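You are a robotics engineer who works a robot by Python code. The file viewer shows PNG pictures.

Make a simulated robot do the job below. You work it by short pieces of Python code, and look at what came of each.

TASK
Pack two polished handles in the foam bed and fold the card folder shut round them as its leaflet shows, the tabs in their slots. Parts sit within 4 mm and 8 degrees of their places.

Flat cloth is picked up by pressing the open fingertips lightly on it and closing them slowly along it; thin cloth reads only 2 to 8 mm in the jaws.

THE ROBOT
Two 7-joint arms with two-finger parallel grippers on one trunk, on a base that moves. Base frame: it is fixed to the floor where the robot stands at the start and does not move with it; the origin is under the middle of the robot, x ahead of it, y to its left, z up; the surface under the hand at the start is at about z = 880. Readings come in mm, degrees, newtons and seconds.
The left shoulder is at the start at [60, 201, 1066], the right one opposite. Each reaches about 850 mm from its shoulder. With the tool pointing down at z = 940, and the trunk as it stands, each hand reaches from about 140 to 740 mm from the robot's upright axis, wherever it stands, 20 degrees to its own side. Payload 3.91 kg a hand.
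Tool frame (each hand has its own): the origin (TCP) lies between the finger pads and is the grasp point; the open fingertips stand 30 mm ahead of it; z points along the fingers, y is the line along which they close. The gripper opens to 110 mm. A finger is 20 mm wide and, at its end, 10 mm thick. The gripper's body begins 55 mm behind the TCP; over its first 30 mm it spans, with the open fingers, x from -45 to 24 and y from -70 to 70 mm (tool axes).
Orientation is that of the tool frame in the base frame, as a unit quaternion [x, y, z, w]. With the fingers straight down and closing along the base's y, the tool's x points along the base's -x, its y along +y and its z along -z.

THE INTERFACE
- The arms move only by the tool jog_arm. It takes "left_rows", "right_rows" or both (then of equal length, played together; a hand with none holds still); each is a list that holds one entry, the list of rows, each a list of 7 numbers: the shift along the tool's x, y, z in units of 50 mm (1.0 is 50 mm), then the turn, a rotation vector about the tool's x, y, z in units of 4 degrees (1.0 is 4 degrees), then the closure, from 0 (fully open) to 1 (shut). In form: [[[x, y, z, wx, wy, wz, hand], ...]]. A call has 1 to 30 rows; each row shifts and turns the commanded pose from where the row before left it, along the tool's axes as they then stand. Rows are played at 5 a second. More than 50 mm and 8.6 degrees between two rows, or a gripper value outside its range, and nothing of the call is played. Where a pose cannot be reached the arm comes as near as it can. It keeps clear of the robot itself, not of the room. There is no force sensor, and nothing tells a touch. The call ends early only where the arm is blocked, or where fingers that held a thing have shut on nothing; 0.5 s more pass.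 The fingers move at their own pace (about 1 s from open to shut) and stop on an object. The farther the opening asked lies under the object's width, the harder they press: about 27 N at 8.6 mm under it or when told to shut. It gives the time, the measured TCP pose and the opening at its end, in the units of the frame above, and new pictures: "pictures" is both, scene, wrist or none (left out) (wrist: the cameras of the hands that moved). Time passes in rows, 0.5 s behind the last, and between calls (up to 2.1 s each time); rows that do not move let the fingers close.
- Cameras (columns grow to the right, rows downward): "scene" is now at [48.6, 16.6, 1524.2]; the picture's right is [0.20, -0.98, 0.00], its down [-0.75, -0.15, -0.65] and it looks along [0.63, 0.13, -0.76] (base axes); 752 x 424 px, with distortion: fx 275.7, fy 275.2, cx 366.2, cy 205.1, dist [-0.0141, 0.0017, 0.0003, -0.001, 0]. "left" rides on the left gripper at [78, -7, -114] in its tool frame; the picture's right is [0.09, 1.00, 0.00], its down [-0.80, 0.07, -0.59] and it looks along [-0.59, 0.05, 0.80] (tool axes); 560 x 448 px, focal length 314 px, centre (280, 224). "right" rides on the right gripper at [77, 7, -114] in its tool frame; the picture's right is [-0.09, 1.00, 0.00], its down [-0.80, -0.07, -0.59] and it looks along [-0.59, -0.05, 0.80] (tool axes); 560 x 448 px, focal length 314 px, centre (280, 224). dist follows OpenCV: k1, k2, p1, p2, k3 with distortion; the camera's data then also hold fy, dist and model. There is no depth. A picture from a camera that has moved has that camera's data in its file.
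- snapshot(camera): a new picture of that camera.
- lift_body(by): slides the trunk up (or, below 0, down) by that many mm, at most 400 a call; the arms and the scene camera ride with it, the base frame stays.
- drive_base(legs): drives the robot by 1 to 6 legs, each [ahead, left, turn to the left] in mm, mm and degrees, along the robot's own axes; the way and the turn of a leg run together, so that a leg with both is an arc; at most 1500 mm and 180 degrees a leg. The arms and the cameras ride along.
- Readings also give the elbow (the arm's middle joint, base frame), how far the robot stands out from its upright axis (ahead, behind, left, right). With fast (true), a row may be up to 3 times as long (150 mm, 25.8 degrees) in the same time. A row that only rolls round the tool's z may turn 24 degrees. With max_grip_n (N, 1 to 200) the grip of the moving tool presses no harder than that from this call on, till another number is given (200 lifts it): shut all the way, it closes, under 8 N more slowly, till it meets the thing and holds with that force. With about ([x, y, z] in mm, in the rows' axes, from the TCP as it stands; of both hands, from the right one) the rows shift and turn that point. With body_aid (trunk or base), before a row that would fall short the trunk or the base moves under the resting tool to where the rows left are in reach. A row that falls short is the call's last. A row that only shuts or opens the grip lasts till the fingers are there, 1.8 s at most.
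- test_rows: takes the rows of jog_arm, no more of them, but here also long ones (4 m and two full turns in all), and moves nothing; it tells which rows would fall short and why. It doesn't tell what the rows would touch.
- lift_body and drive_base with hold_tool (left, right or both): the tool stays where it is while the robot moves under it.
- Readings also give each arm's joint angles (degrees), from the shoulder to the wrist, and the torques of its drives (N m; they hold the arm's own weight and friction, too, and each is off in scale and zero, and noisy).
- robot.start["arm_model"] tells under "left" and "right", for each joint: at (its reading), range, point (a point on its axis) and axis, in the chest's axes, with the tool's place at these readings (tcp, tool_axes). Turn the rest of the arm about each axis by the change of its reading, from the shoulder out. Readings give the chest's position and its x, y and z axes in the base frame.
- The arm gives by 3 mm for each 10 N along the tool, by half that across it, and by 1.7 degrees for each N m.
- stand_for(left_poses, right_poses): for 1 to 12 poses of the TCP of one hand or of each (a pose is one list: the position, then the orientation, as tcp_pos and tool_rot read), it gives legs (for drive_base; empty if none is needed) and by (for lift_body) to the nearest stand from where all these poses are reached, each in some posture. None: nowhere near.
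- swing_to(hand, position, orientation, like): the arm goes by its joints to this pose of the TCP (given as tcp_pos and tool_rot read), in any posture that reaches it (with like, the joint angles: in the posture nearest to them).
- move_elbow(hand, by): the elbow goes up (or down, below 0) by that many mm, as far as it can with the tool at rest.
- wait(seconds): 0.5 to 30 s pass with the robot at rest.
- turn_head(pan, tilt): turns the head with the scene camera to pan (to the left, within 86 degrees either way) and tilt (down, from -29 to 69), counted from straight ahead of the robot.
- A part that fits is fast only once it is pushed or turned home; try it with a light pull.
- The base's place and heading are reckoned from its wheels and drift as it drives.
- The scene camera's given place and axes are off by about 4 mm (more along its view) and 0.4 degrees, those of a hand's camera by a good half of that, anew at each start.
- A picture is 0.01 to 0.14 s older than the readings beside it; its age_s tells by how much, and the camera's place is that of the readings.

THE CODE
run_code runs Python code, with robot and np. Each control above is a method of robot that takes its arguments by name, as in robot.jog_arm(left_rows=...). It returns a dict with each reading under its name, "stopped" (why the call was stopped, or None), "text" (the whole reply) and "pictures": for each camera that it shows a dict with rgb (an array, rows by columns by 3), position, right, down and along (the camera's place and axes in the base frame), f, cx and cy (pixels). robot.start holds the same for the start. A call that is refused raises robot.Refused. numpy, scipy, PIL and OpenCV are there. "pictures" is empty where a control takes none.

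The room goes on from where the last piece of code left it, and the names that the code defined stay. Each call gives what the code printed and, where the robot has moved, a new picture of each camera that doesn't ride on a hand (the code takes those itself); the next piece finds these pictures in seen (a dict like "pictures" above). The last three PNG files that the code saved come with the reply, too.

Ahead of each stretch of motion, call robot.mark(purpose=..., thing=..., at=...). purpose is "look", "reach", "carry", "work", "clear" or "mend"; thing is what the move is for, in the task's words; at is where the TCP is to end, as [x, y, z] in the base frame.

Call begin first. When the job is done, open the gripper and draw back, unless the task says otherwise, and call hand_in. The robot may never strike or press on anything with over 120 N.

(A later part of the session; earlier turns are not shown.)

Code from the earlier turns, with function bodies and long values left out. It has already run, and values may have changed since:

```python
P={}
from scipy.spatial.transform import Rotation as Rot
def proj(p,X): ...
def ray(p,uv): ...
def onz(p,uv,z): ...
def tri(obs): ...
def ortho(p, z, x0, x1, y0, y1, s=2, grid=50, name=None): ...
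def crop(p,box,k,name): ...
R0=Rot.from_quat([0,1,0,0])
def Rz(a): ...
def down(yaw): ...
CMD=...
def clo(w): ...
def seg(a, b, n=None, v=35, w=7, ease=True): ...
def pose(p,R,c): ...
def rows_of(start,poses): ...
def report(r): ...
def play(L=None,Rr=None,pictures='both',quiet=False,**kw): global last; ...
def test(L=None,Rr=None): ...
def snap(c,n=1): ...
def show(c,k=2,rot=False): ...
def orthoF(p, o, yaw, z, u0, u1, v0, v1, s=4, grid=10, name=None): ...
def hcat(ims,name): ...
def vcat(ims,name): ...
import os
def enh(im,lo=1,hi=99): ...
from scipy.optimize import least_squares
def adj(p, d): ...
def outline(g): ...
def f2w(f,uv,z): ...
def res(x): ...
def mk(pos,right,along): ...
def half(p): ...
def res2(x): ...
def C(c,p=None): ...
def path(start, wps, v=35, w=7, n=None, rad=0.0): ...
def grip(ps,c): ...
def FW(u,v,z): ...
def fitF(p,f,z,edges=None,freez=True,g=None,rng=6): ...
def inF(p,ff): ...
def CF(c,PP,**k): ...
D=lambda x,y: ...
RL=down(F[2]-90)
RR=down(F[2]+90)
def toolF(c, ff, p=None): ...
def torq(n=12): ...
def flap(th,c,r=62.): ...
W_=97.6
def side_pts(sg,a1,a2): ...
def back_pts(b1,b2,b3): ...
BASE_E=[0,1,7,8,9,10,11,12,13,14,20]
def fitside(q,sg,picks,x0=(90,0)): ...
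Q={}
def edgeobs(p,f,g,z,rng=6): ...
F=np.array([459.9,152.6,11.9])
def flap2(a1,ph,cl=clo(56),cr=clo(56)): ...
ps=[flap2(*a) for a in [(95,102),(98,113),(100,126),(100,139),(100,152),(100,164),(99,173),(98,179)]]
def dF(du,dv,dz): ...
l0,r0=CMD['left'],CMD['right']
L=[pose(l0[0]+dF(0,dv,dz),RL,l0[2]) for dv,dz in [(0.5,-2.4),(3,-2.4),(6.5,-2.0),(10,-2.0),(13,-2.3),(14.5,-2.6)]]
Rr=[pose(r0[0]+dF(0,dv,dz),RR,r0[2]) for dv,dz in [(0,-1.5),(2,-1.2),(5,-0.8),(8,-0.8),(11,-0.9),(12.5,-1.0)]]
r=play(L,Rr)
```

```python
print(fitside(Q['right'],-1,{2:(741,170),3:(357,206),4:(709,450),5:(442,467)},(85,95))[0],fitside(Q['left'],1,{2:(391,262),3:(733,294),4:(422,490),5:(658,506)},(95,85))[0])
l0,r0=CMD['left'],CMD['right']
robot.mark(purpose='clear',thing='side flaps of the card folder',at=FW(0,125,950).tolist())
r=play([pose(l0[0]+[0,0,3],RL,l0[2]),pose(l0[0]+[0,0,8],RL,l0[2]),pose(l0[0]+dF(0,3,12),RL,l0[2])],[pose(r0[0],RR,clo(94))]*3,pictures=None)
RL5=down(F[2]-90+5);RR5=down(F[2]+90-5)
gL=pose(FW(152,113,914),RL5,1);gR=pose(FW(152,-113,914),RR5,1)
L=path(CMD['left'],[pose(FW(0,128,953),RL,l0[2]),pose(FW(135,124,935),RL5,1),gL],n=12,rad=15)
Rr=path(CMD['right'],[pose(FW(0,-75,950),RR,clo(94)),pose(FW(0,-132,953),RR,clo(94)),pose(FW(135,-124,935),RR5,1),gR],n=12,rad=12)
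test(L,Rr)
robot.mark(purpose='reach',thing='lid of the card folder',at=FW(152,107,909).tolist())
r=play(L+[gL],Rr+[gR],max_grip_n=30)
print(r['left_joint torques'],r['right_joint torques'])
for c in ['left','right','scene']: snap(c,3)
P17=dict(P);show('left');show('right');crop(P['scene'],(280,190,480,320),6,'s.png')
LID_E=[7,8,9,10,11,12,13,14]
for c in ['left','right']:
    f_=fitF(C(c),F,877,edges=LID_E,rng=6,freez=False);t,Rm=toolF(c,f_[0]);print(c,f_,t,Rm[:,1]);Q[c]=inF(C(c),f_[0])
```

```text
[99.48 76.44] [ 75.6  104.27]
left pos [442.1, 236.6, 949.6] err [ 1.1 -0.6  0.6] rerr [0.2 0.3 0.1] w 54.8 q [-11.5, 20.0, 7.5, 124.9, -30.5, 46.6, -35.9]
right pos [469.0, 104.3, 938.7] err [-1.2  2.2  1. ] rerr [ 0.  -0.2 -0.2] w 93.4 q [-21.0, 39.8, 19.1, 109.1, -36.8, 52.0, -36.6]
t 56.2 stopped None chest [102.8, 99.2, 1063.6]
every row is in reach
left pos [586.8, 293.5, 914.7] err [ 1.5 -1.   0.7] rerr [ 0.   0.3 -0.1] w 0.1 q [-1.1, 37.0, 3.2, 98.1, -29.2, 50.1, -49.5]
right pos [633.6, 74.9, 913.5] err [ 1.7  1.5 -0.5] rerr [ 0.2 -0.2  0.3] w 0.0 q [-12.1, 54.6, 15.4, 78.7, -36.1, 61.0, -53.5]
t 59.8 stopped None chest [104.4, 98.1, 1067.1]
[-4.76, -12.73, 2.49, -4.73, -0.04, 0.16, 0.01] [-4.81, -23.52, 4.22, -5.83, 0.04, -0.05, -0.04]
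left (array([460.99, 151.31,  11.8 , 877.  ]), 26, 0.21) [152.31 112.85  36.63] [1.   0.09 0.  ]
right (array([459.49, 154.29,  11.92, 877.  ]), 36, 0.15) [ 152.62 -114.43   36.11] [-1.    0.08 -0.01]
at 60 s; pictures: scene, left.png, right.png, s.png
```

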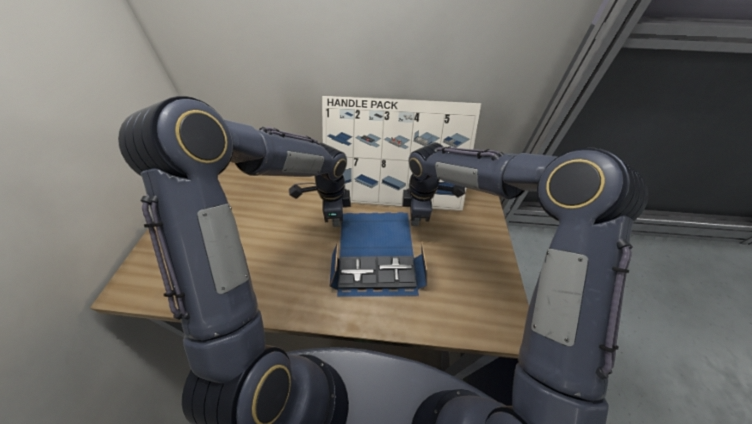

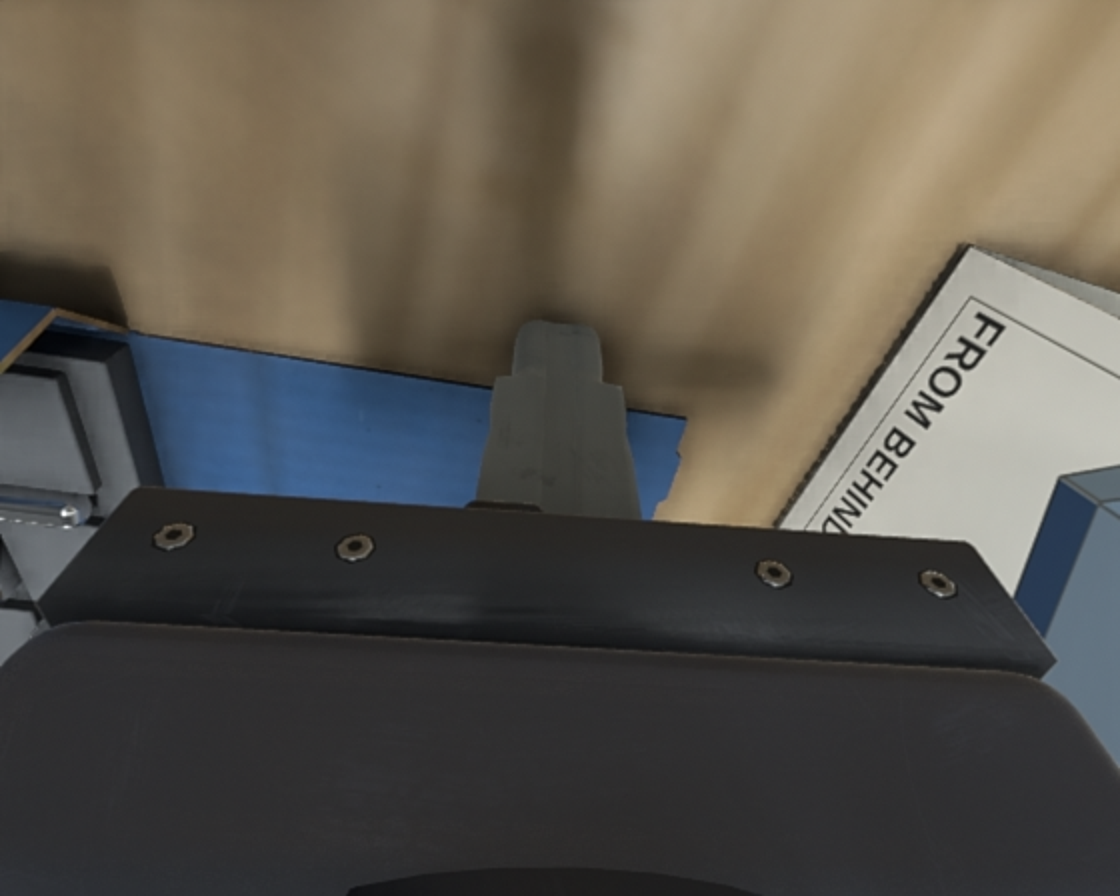

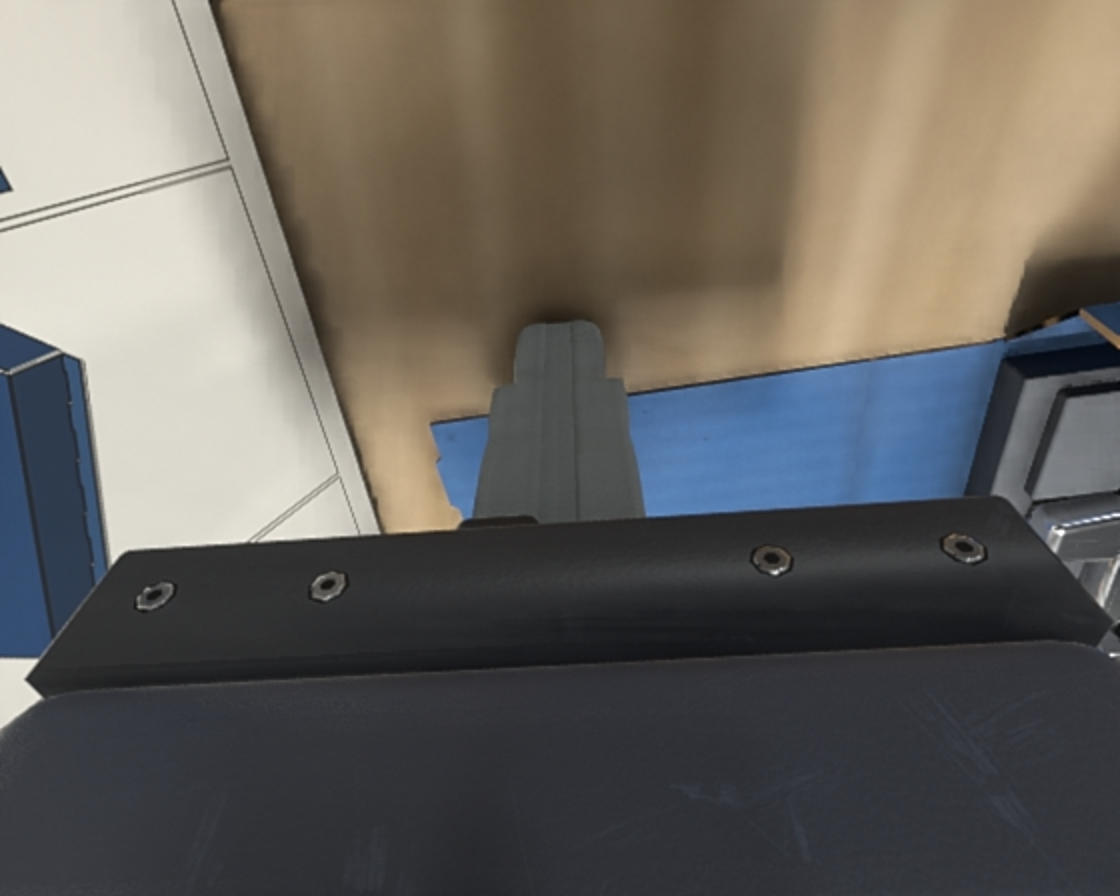

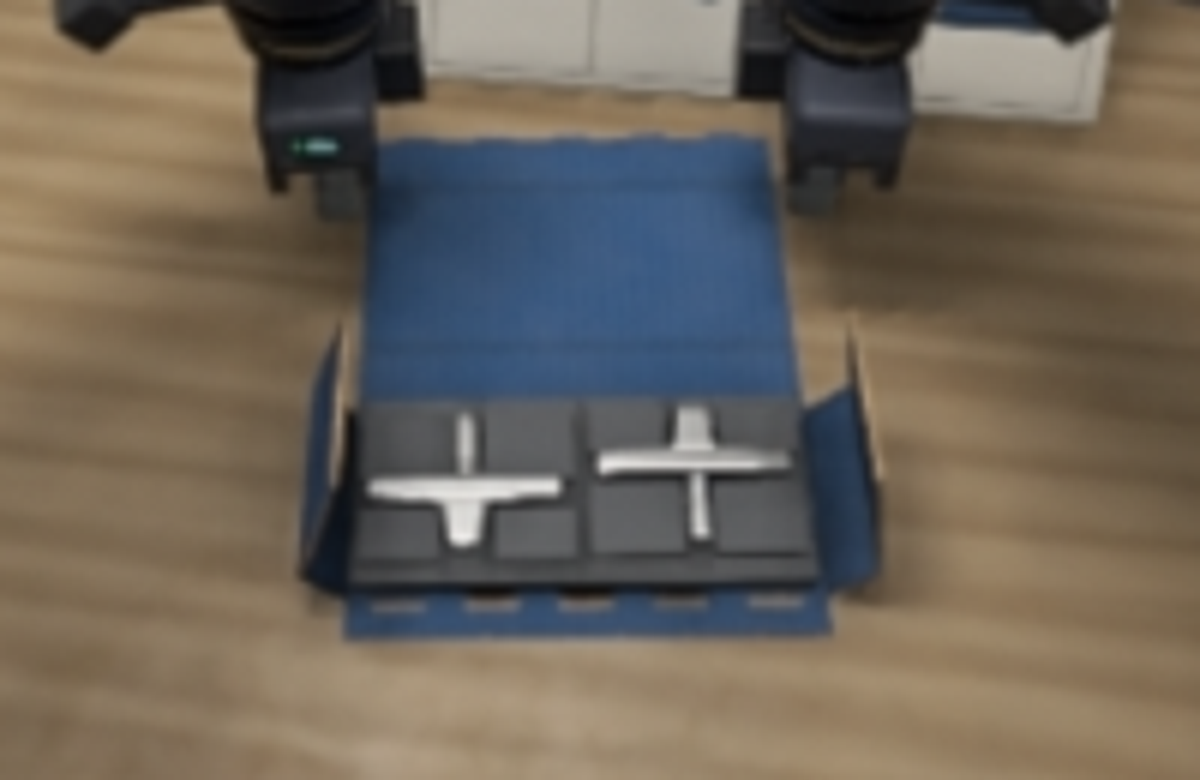

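```python
sc=C('scene');S=lambda x,y:(280+x/6-.5+1/12,190+y/6-.5+1/12)
cl,cr=onz(sc,S(343,638),877.5),onz(sc,S(832,635),877.5);mid=(cl+cr)/2;yaw=np.degrees(np.arctan2((cl-cr)[1],(cl-cr)[0]))-90
fs=np.r_[f2w([mid[0],mid[1],yaw],[58.6,0],0)[:2],yaw,877.5];print(fs,np.linalg.norm(cl-cr));qs=inF(sc,fs)
for sg,pk in [(1,{2:(303,573),4:(331,485),5:(343,318)}),(-1,{2:(877,577),4:(884,477),5:(851,315)})]:
    s_=least_squares(lambda x:np.concatenate([proj(qs,side_pts(sg,*x)[i])-S(*uv) for i,uv in pk.items()]),(45,55));print(s_.x,s_.fun.round(1))
L=[pose(FW(152,v,z),RL5,1) for v,z in [(112,910.5),(110.5,909),(108.8,909),(107.4,909),(106.5,909)]]
Rr=[pose(FW(151.7,-v,z),RR5,1) for v,z in [(111,910.5),(109,909),(107.3,909),(105.9,909),(105.0,909)]]
r=play(L,Rr)
print(r['left_joint torques'],r['right_joint torques'])
P18=dict(P)
for c in ['left','right']:
    f_=fitF(C(c),F,877,edges=LID_E,rng=6,freez=False);t,Rm=toolF(c,f_[0]);print(c,f_,t,Rm[:,1])
crop(P['scene'],(280,190,480,320),6,'s.png')
```

```text
[460.46 152.04  11.7  877.5 ] 195.29538636709074
[54.04 51.1 ] [-0.7  0.4  0.  -0.5  0.1 -0.9]
[49.15 49.67] [ 0.7 -0.6 -0.5  0.3  0.5 -0.9]
left pos [587.6, 289.3, 910.4] err [0.9 1.1 1.4] rerr [0.3 0.  0.1] w 0.1 q [-1.7, 37.9, 2.9, 97.9, -29.6, 49.7, -48.6]
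right pos [630.3, 79.4, 911.1] err [ 0.3 -1.7  2.1] rerr [-0.3 -0.2 -0. ] w 0.0 q [-13.1, 55.4, 15.0, 78.4, -36.3, 61.0, -52.3]
t 61.0 stopped None chest [104.0, 98.1, 1067.2]
[-7.41, -10.9, 4.32, -4.04, 0.81, -0.79, -0.01] [-6.65, -20.1, 5.85, -5.49, 1.14, -0.61, -0.03]
left (array([459.82, 152.51,  12.1 , 877.  ]), 31, 0.49) [153.07 107.71  31.63] [1.   0.08 0.  ]
right (array([458.22, 154.07,  11.92, 877.  ]), 38, 0.16) [ 152.13 -108.3    31.85] [-1.    0.09 -0.  ]
at 61 s; pictures: scene, s.png
```

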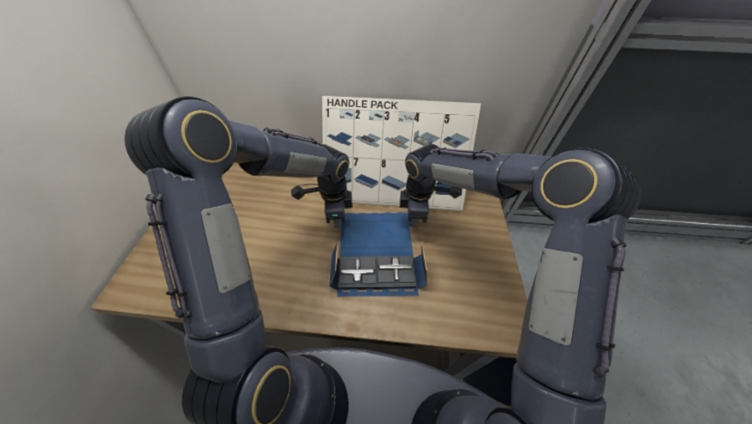

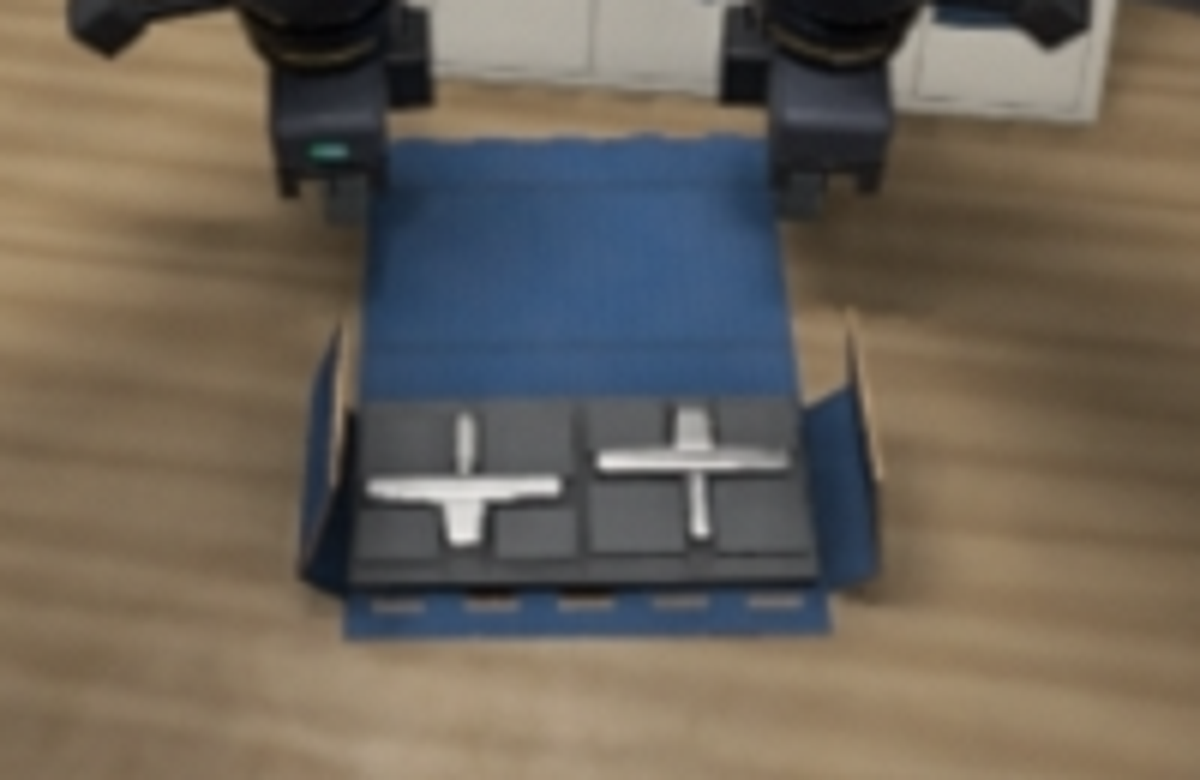

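```python
RF=Rz(F[2])
cL=np.array([-10,-7,30.]);cR=np.array([-10,7,30.])
pL0=CMD['left'][0]+RL5.apply(cL);pR0=CMD['right'][0]+RR5.apply(cR)
def lidp(th,r=100.5,sq=.35):
    t=np.radians(th);n=RF.apply([-np.sin(t),0,np.cos(t)]);d=dF(-r*(1-np.cos(t)),0,1.0+r*np.sin(t))
    A=Rot.from_rotvec(n*np.radians(5))*RL;B=Rot.from_rotvec(-n*np.radians(5))*RR
    return pose(pL0+d+dF(0,-sq,0)-A.apply(cL),A,1),pose(pR0+d+dF(0,sq,0)-B.apply(cR),B,1)
robot.mark(purpose='work',thing='back wall and lid of the card folder',at=lidp(84)[0][0].tolist())
ps=[lidp(t) for t in (1.5,5,10,16,21,25)]
r=play([p[0] for p in ps],[p[1] for p in ps])
print(r['left_joint torques'],r['right_joint torques'])
P19=dict(P);show('left');show('right');crop(P['scene'],(280,190,480,320),6,'s.png')
```

```text
left pos [578.2, 289.3, 952.6] err [0.9 2.4 0.5] rerr [0.7 0.4 0.2] w 0.1 q [-1.5, 32.0, 5.2, 98.5, -26.6, 54.4, -51.0]
right pos [624.2, 76.4, 952.1] err [ 3.2 -2.1  0. ] rerr [-0.6 -0.3 -0.1] w 0.0 q [-12.5, 50.2, 17.3, 79.4, -33.6, 64.6, -54.4]
t 62.6 stopped None chest [104.3, 98.0, 1067.1]
[-6.12, -12.29, 4.95, -4.72, 0.96, -0.61, -0.09] [-6.85, -21.3, 6.79, -6.26, 1.67, -0.55, -0.12]
at 63 s; pictures: scene, left.png, right.png, s.png
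```

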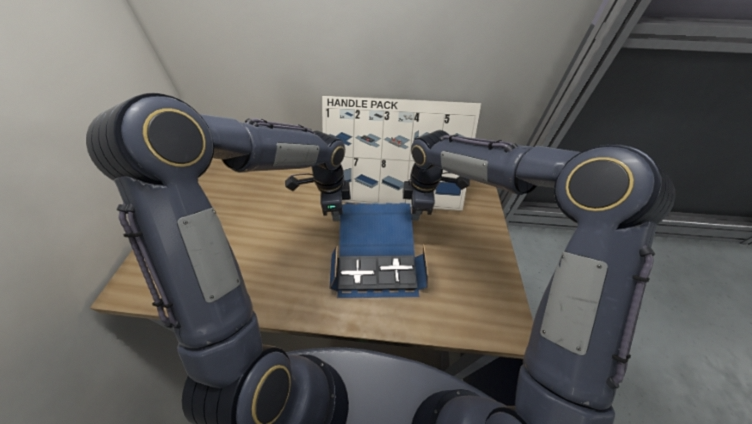

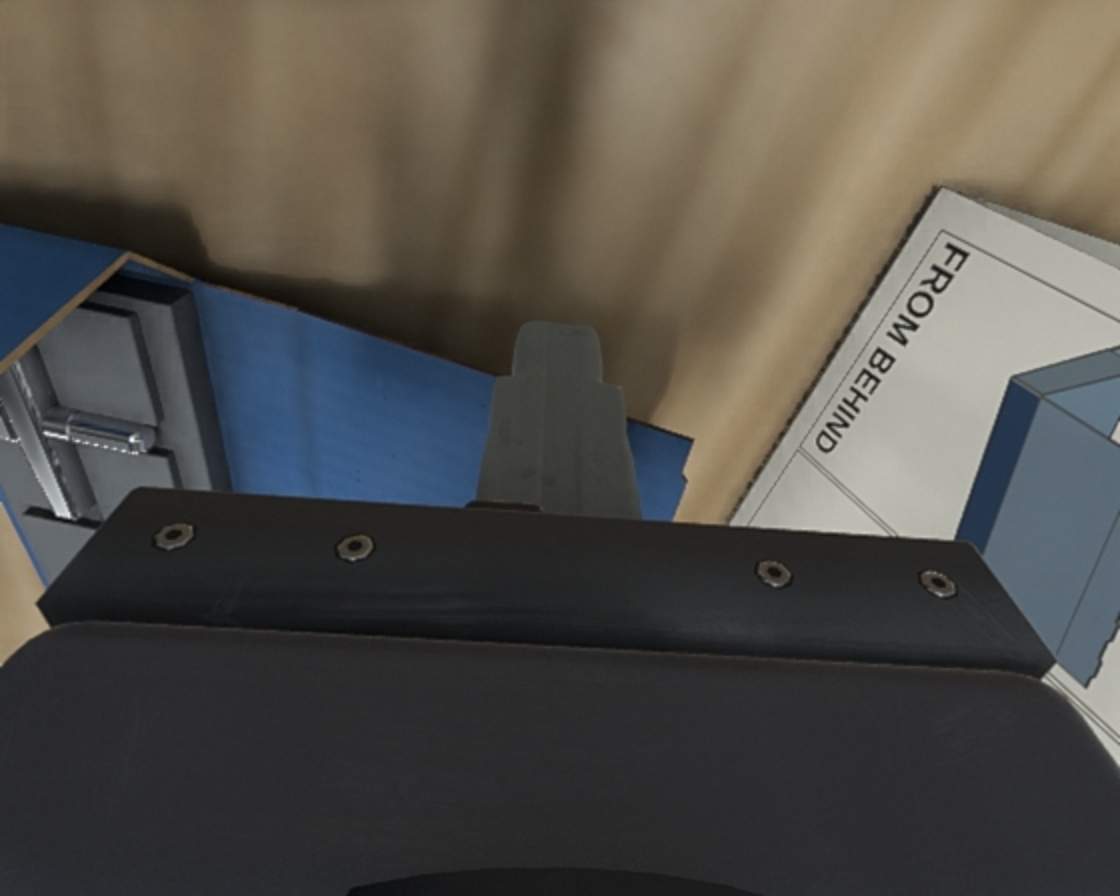

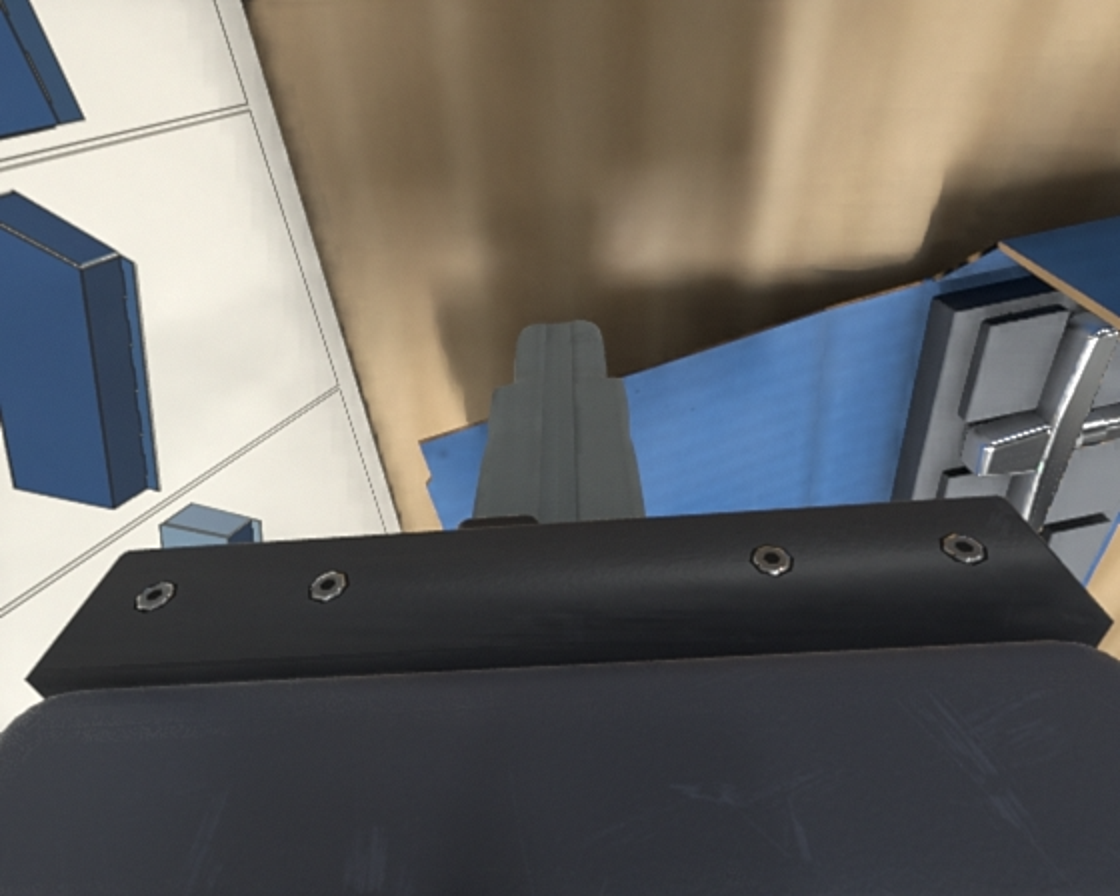

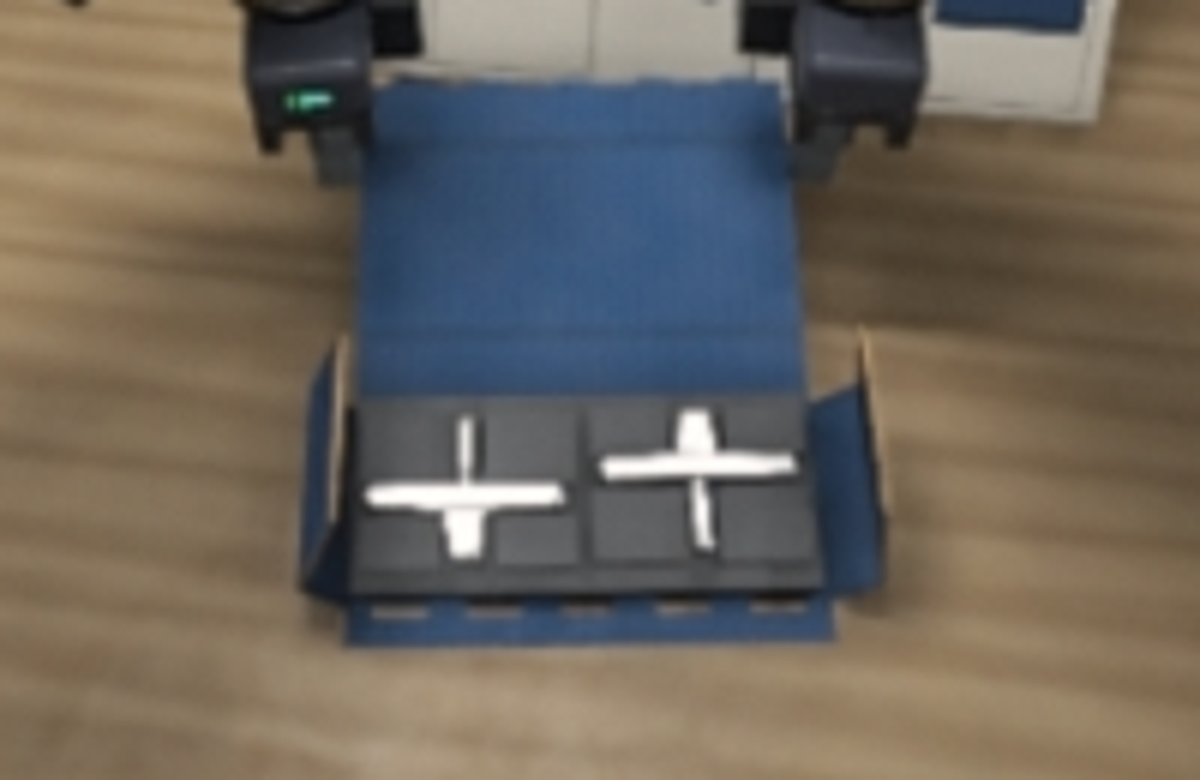

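```python
def model(x):
    # x: fx,fy,yaw,tilt,b1,b2,b3,aL1,aL2,aR1,aR2 -> dict of world points
    pts={}
    for i,p in enumerate(back_pts(*x[4:7])): pts['b%d%s'%(i//2,'RL'[i%2])]=p
    for sg,n,a in ((1,'L',x[7:9]),(-1,'R',x[9:11])):
        for i,p in enumerate(side_pts(sg,*a)): pts['%s%d%s'%(n,i//2,'nf'[i%2])]=p
    pts['fL']=np.array([-58.6,W_,.75]);pts['fR']=np.array([-58.6,-W_,.75])
    T=Rot.from_euler('y',-x[3],degrees=True);o=np.array([-58.6,0,0])
    return {k:Rz(x[2]).apply(T.apply(p-o)+o)+[x[0],x[1],877.3] for k,p in pts.items()}
def fitmodel(picks,x0,free):
    x0=np.array(x0,float)
    def rs(y):
        x=x0.copy();x[free]=y[:len(free)];m=model(x);r=[]
        for j,(p,pk) in enumerate(picks):
            d=y[len(free)+3*j:len(free)+3*j+3]
            r+=[proj(p,m[k]+d)-uv for k,uv in pk.items()]
        return np.r_[np.concatenate(r),y[len(free):]*.7]
    s=least_squares(rs,np.r_[x0[free],np.zeros(3*len(picks))]);x=x0.copy();x[free]=s.x[:len(free)];return x,s.fun.round(1)
X0=[460,152,11.9,5,15,5,0,54,51,49,50]
x,rs_=fitmodel([(C('left'),{'b0L':D(197,282),'L1f':D(129,255),'b3L':D(694,439),'b1L':D(302,311)}),
 (C('right'),{'b0R':D(929,281),'R1f':D(1001,244),'b3R':D(419,441),'b1R':D(829,307)}),
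 (C('scene'),{'fL':S(346,646),'fR':S(835,640),'L2n':S(331,521),'L2f':S(343,335),'R2n':S(889,514),'R2f':S(863,329),'b3L':S(371,84),'b3R':S(777,83)})],X0,[0,1,2,3,4,5,6])
print(x,rs_)
```

```text
[456.12 151.29  11.93   7.     4.13   6.91   0.    54.    51.    49.    50.  ] [ 2.5  0.9 -0.8 -0.1  0.3  0.2 -1.7 -1.2 -1.1  0.6  1.1 -0.9  0.3 -0.2 -0.8  0.2 -0.3  0.3 -0.   0.5 -0.3 -0.3 -0.6 -0.4 -0.  -0.1  0.2 -0.2 -0.9
  0.6  1.1  0.2  0.1 -0.7  0.2 -0.5  1.1  0.7  0.5 -0.4 -0. ]
at 63 s; pictures: none, as the robot has not moved
```

```python
robot.mark(purpose='mend',thing='lid of the card folder',at=FW(152,114,914).tolist())
ps=[lidp(t) for t in (20,13,7,3)]
a,b=ps[-1]
ps+=[(pose(a[0]+dF(0,d,0),a[1],1),pose(b[0]+dF(0,-d,0),b[1],1)) for d in (2.5,9)]
r=play([p[0] for p in ps],[p[1] for p in ps])
P20=dict(P);show('left');show('right');crop(P['scene'],(280,190,480,320),6,'s.png')
for c in ['left','right']:
    f_=fitF(C(c),F,877,edges=LID_E,rng=6,freez=False);t,Rm=toolF(c,f_[0]);print(c,f_,t,Rm[:,1])
```

```text
left pos [586.1, 295.0, 916.6] err [ 1.4 -1.7  1.4] rerr [ 0.1  0.  -0.3] w 0.1 q [-0.7, 36.5, 3.4, 98.3, -28.9, 50.2, -50.3]
right pos [633.1, 72.6, 915.8] err [1.4 0.1 0.6] rerr [-0.  -0.3 -0.2] w 0.0 q [-12.2, 54.2, 15.2, 78.9, -35.6, 61.1, -53.6]
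t 64.1 stopped None chest [104.4, 98.0, 1067.1]
left (array([462.34, 151.25,  12.02, 877.  ]), 22, 0.42) [151.65 114.39  37.8 ] [ 1.    0.08 -0.  ]
right (array([459.54, 154.41,  11.45, 877.  ]), 31, 0.43) [ 153.23 -114.69   38.82] [-1.    0.08 -0.  ]
at 64 s; pictures: scene, left.png, right.png, s.png
```

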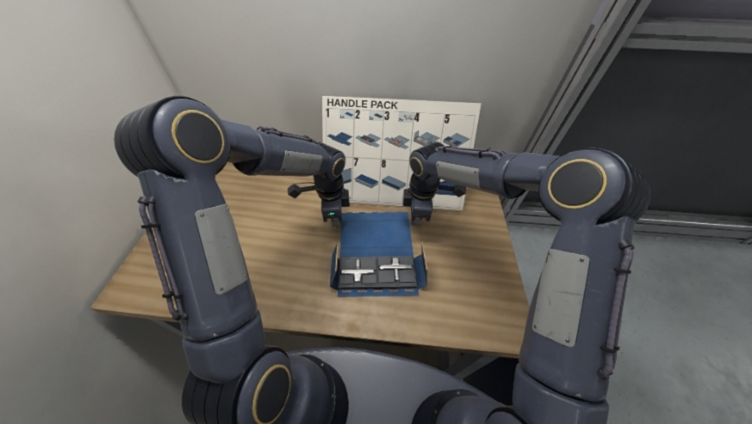

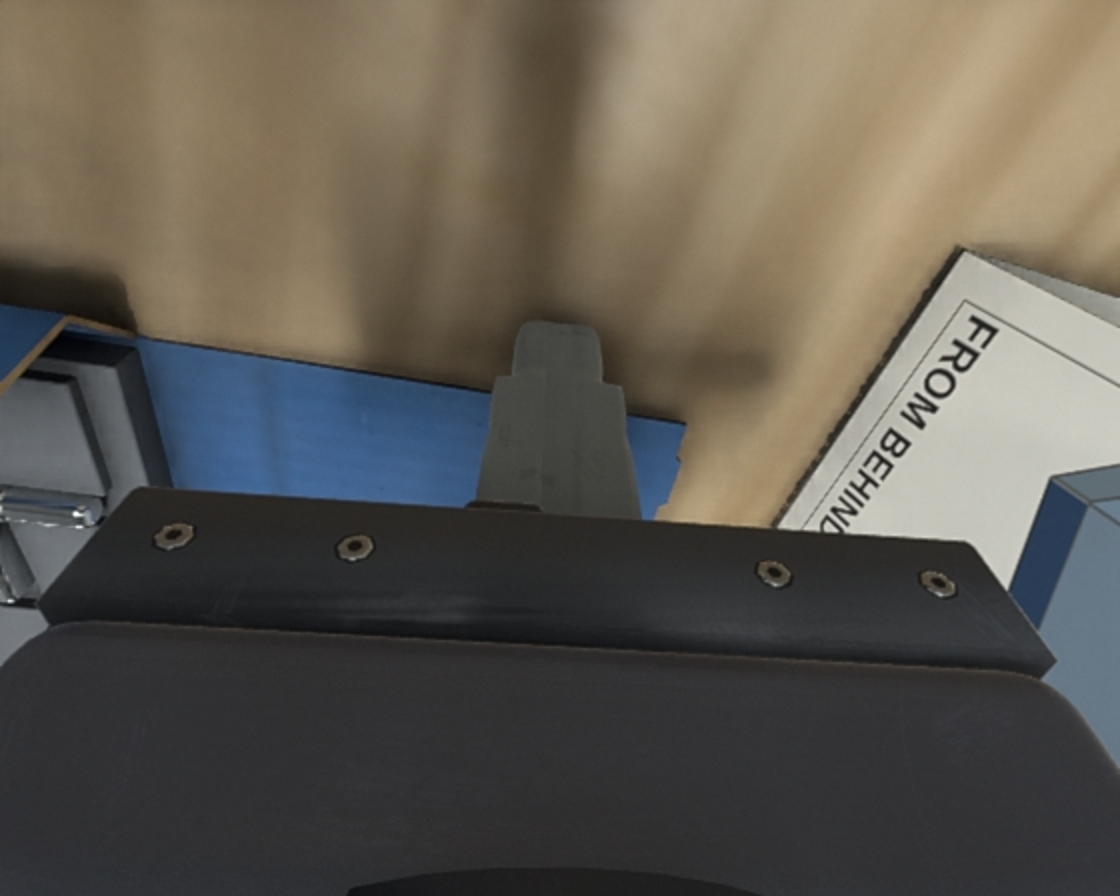

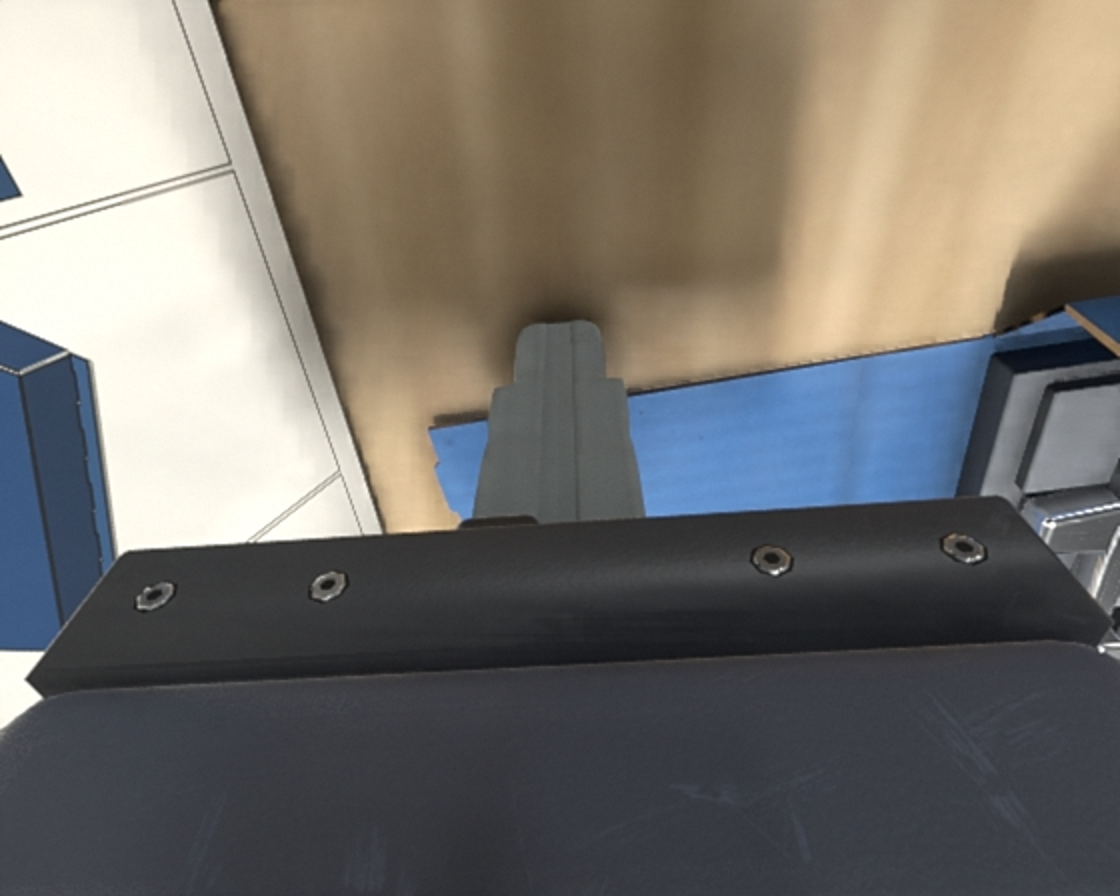

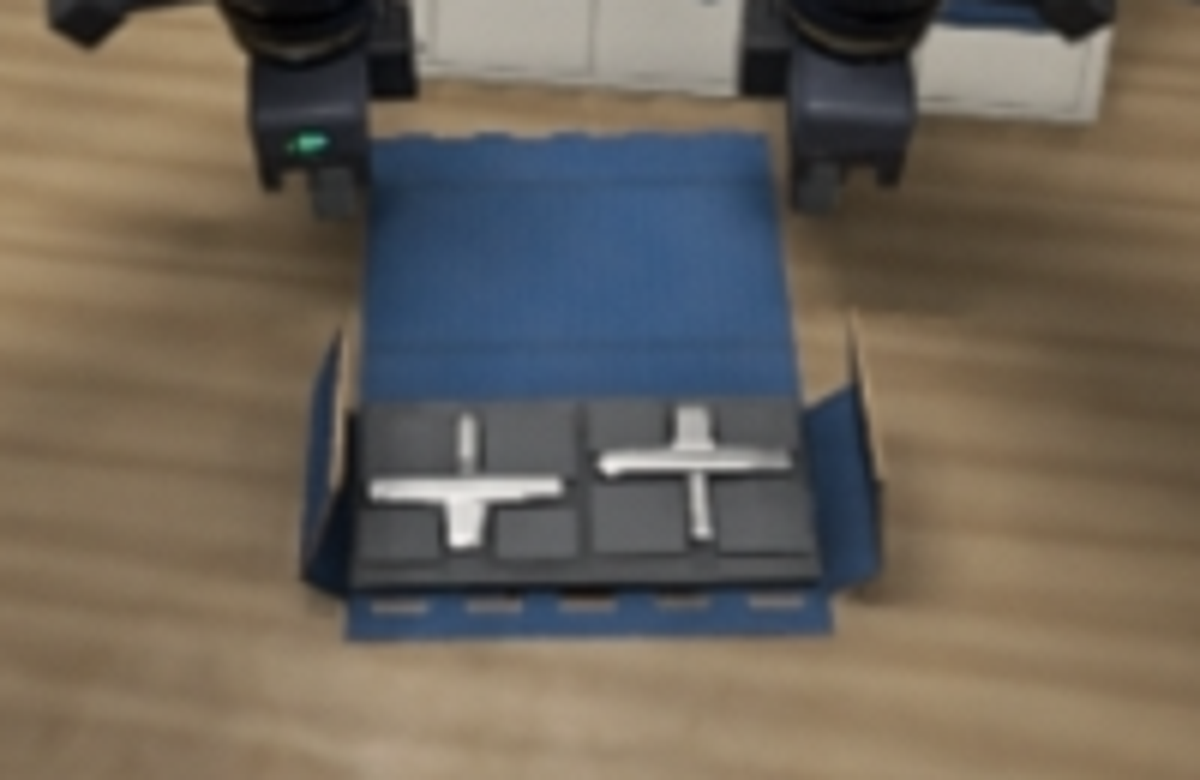

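```python
F=np.array([459.9,152.3,11.85]);RF=Rz(F[2])
def ori(yaw=0,tu=0,tv=0):
    # yaw about z, then lean: tu>0 body to the left, tv>0 body toward the robot
    return RF*Rot.from_euler('y',-tv,degrees=True)*Rot.from_euler('x',-tu,degrees=True)*Rz(yaw)*R0
def tp(u,v,z,R,c,pt=(0,0,30)): return pose(FW(u,v,880+z)-R.apply(pt),R,c)
BLK=np.array([[x,y*s,z] for x in (-10,10) for s in (-1,1) for y,z in ((7,30),(10,27),(10.5,8))],float)
def flapplane(sg,a1,ph,r):
    a,p=np.radians([a1,ph]);n=np.array([0,sg*np.sin(p),-np.cos(p)])
    return np.array([0,sg*(W_+28*np.cos(a)+r*np.cos(p)),.75+28*np.sin(a)+r*np.sin(p)])+.75*n,n
def touch(X,n,R,c,gap=0,ref=(0,0,30),V=BLK):
    d=((RF.inv()*R).apply(V-ref)@n).min();Y=X+n*(gap-d);return tp(*Y,R,c,pt=ref)
RLf=ori(-90,30)
def lflap(a1,ph,gap=0):
    X,n=flapplane(1,a1,ph,30);X[0]=20;return touch(X,n,RLf,1,gap)
RH=ori(0,0,35);WH=100
def rflap(a1,ph,gap=0):
    X,n=flapplane(-1,a1,ph,47.6);X[0]=-26;X=X+n*gap;return tp(*X,RH,clo(WH),pt=(10,-WH/2,30))
hold=rflap(90,182,-3)
keysL=[lflap(54,105,8),lflap(100,165),lflap(90,179),lflap(90,179),tp(110,85,60,ori(-45,15),1),tp(210,76,2,ori(),1),tp(160,76,100,ori(),1),tp(55,76,102,ori(0,25),1),tp(5,72,82,ori(0,25),1),tp(0,72,75,ori(0,25),1),tp(-18,72,31,ori(0,25),1),tp(-18,72,31,ori(0,25),1),tp(-18,72,31,ori(0,25),1)]
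keysR=[tp(60,-80,110,ori(45,0,15),clo(WH)),rflap(49,99,8),rflap(70,140),hold,hold,hold,hold,hold,hold,tp(-95,-20,55,RH,clo(60)),tp(-95,-20,55,RH,clo(60)),tp(-60,-20,40,RH,clo(60)),tp(-54,-20,10,RH,clo(60))]
test(keysL,keysR)
for k in keysL[:3]+keysR[1:4]: print(RF.inv().apply(k[0]-[F[0],F[1],880]))
```

```text
every row is in reach
[ 20.   136.58  82.46]
[20.   79.62 65.29]
[20.   82.7  60.85]
[-35.02 -67.17 100.57]
[-35.02 -21.19  88.54]
[-35.02  -0.11  55.15]
at 64 s; pictures: scene
```

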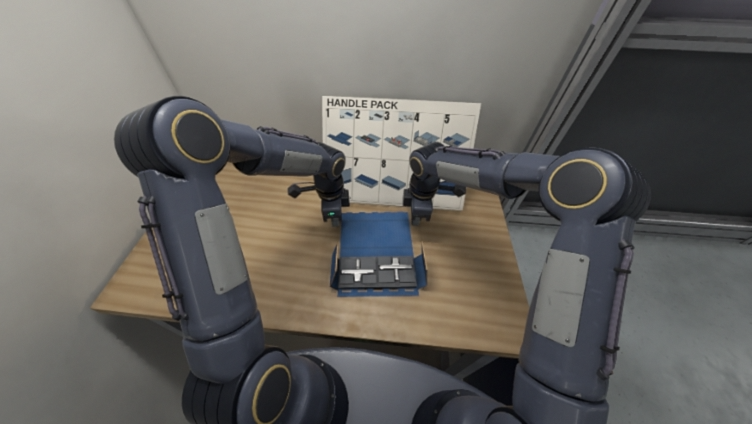

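```python
Rr=path(CMD['right'],[tp(95,-95,95,ori(50,0,14),clo(WH)),tp(-10,-70,102,ori(6,0,32),clo(WH)),rflap(49,99,9)],v=30,w=8.4,rad=25)
n=len(Rr)
L=path(CMD['left'],[tp(95,130,50,ori(-88,18),1),lflap(54,105,8)],n=n-3,rad=20)
L+=[lflap(*a) for a in [(56,108),(66,121),(77,135),(88,149),(97,162),(100,172),(96,177),(91,178)]]
Rr+=[rflap(*a) for a in [(50,101),(56,113),(63,127),(70,141),(77,154),(83,166),(87,175),(90,180)]]
print(n,len(L),len(Rr));test(L+[L[-1]]*(len(Rr)-len(L)),Rr)
robot.mark(purpose='work',thing='side flaps of the card folder',at=hold[0].tolist())
r=play(L,Rr)
print(r['left_joint torques'],r['right_joint torques'])
for c in ['left','right','scene']: snap(c,2)
P21=dict(P);show('left');show('right');crop(P['scene'],(280,190,480,320),6,'s.png')
for c in ['left','right']:
    f_=fitF(C(c),F,877,edges=BASE_E,rng=7);t,Rm=toolF(c,f_[0]);print(c,f_,t,Rm[:,1]);Q[c]=inF(C(c),f_[0])
```

```text
14 19 22
every row is in reach
left pos [463.2, 236.6, 942.3] err [ 0.6 -0.4  1.1] rerr [ 0.2  0.2 -0.1] w 0.1 q [22.3, 19.4, 22.0, 127.5, 4.5, 29.1, -84.9]
right pos [426.4, 146.6, 939.7] err [ 0.8  1.5 -0.1] rerr [ 0.1 -0.5 -0. ] w 99.7 q [-68.1, 38.4, -13.0, 130.8, -87.6, 27.0, 125.4]
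t 68.8 stopped None chest [102.1, 98.2, 1064.9]
[-2.93, -8.97, 2.24, -3.25, 0.16, -0.1, 0.02] [-2.23, -12.7, 0.92, -3.86, -0.22, -0.01, -0.04]
left (array([460.37, 151.21,  12.18, 877.9 ]), 66, 0.49) [21.17 83.68 62.34] [ 1.   -0.01 -0.  ]
right (array([459.39, 151.8 ,  12.1 , 878.96]), 90, 0.64) [-34.76   1.97  59.07] [ 0.    1.   -0.01]
at 69 s; pictures: scene, left.png, right.png, s.png
```

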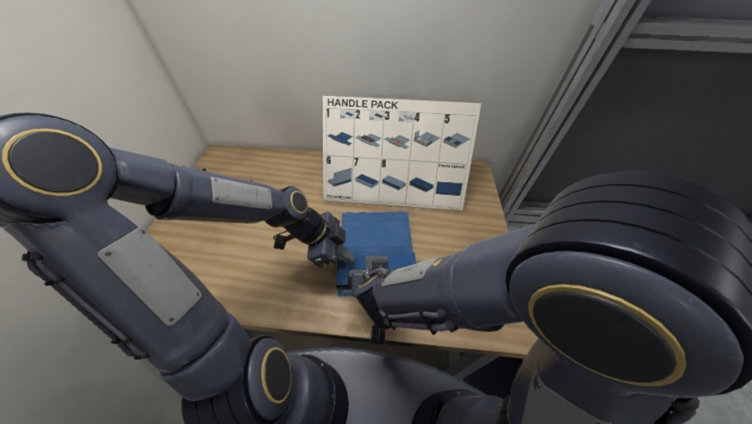

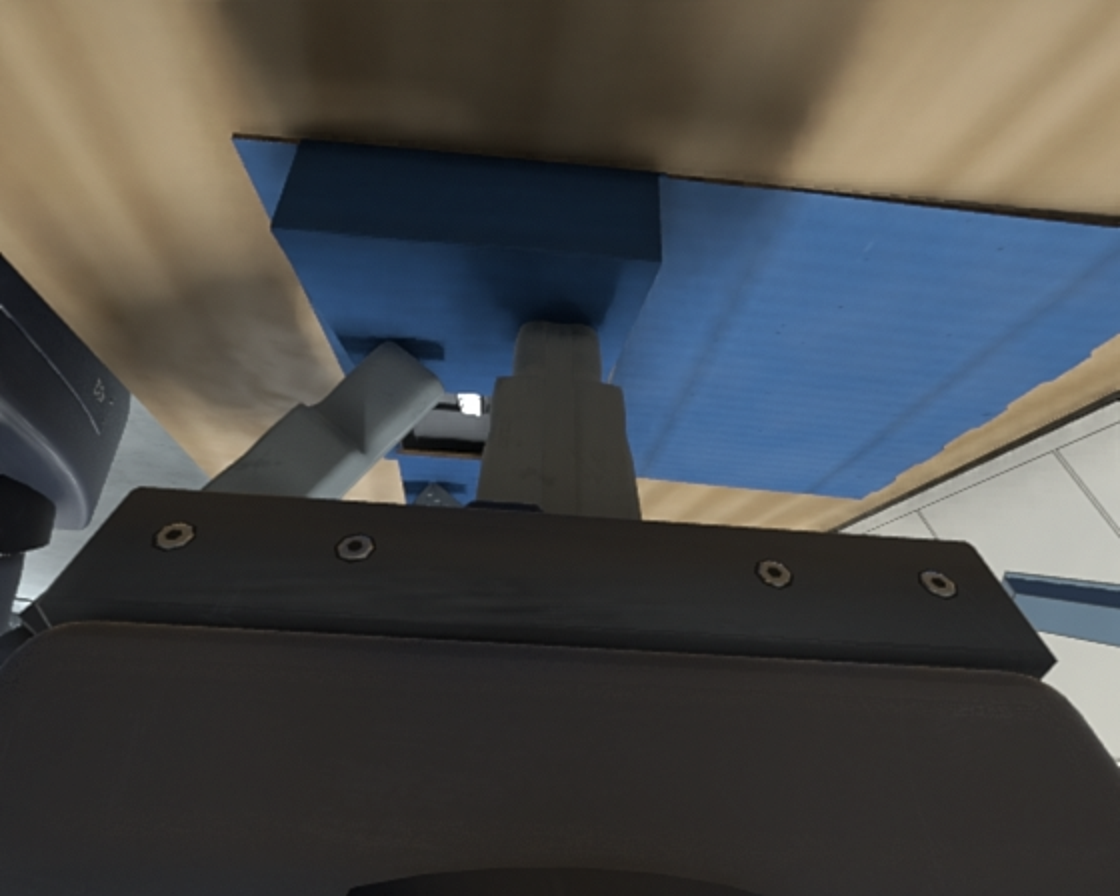

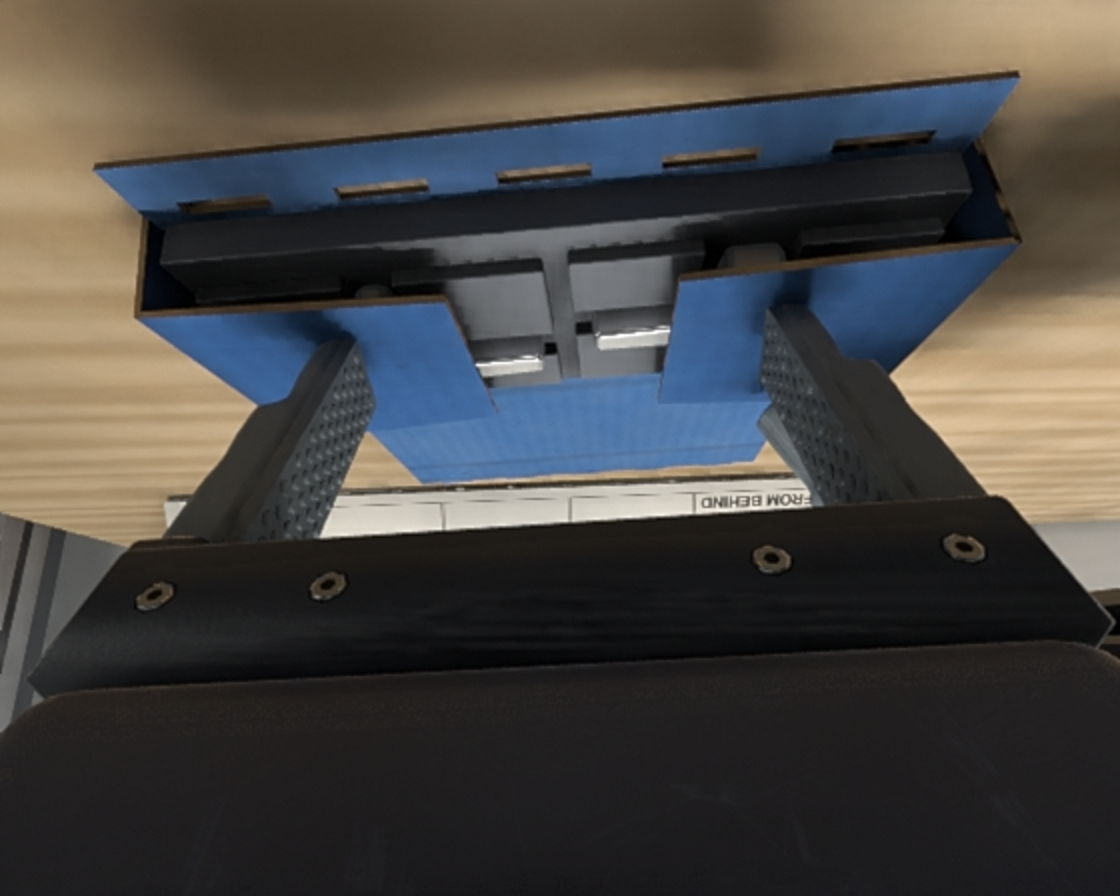

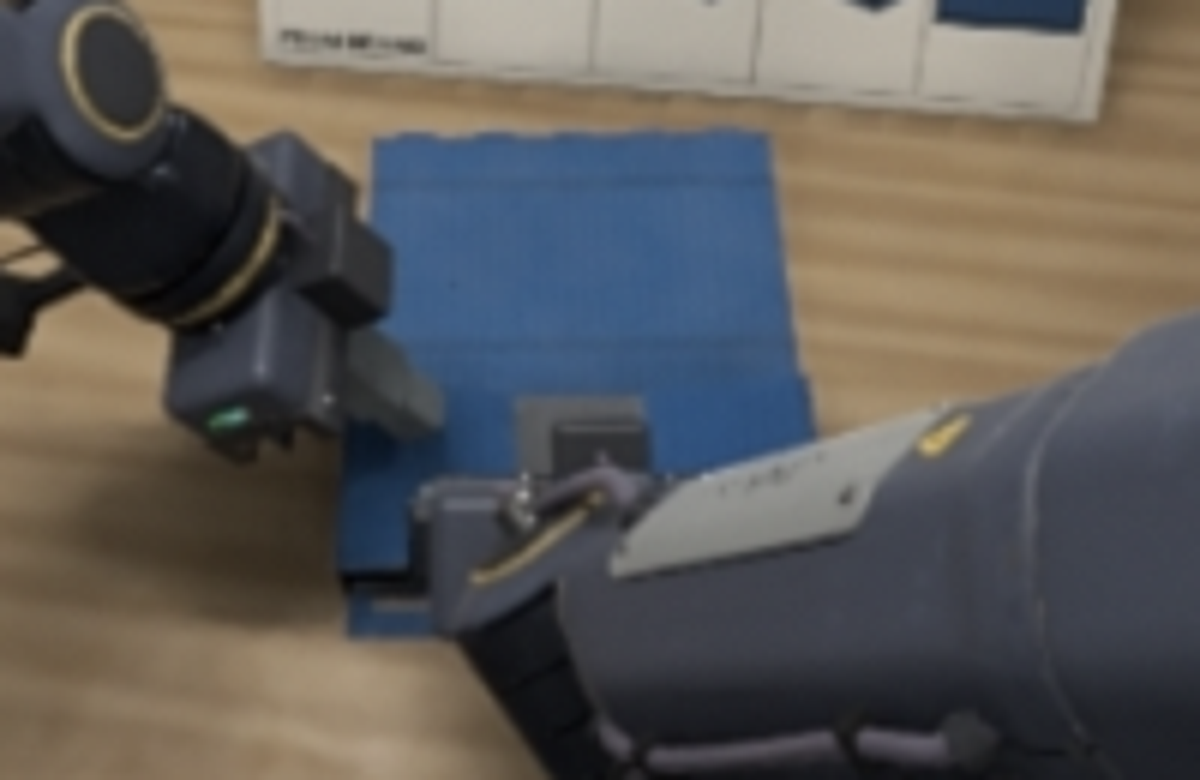

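```python
hold=rflap(90,181.5,-3.2)
Rr=seg(CMD['right'],hold,n=2)
R00=ori()
l0=CMD['left']
L=[l0]+path(l0,[pose(l0[0]+dF(4,2,18),l0[1],1),tp(130,82,45,ori(-30,10),1),tp(209,78,25,R00,1),tp(211,77,5,R00,1)],v=28,w=8.3,rad=10)
test(L,Rr+[hold]*(len(L)-2))
robot.mark(purpose='reach',thing='lid of the card folder',at=FW(206,76,910).tolist())
r=play(L,Rr)
print(r['left_joint torques'],r['right_joint torques'])
for c in ['left','right','scene']: snap(c,3)
P22=dict(P);show('left');show('right',rot=True)
for c,e in [('left',LID_E),('right',[0,1,20])]:
    f_=fitF(C(c),F,877,edges=e,rng=5);t,Rm=toolF(c,f_[0]);print(c,f_,t,Rm[:,1]);Q[c]=inF(C(c),f_[0])
crop(P['scene'],(280,150,480,320),5,'s.png')
```

```text
every row is in reach
left pos [653.0, 270.7, 914.9] err [ 2.4 -0.3 -0.1] rerr [ 0.1  0.1 -0.1] w 0.1 q [-15.3, 47.6, -15.7, 80.9, -10.6, 54.6, 22.4]
right pos [425.4, 145.8, 938.6] err [-0.2  0.8  3.2] rerr [ 0.2 -0.7 -0. ] w 99.7 q [-68.4, 38.6, -13.1, 131.0, -88.8, 27.1, 126.9]
t 72.9 stopped None chest [102.3, 97.8, 1064.9]
[-5.94, -15.44, 0.96, -5.56, -0.08, 0.17, 0.04] [-0.53, -8.49, 0.62, -1.28, 0.54, -0.44, -0.09]
left (array([462.34, 154.37,  12.33, 878.39]), 25, 0.17) [212.25  74.59  36.82] [0.01 1.   0.  ]
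right (array([460.75, 153.86,  11.95, 876.95]), 69, 0.09) [-36.46   0.91  59.65] [ 0.  1. -0.]
at 73 s; pictures: scene, left.png, right.png, s.png
```

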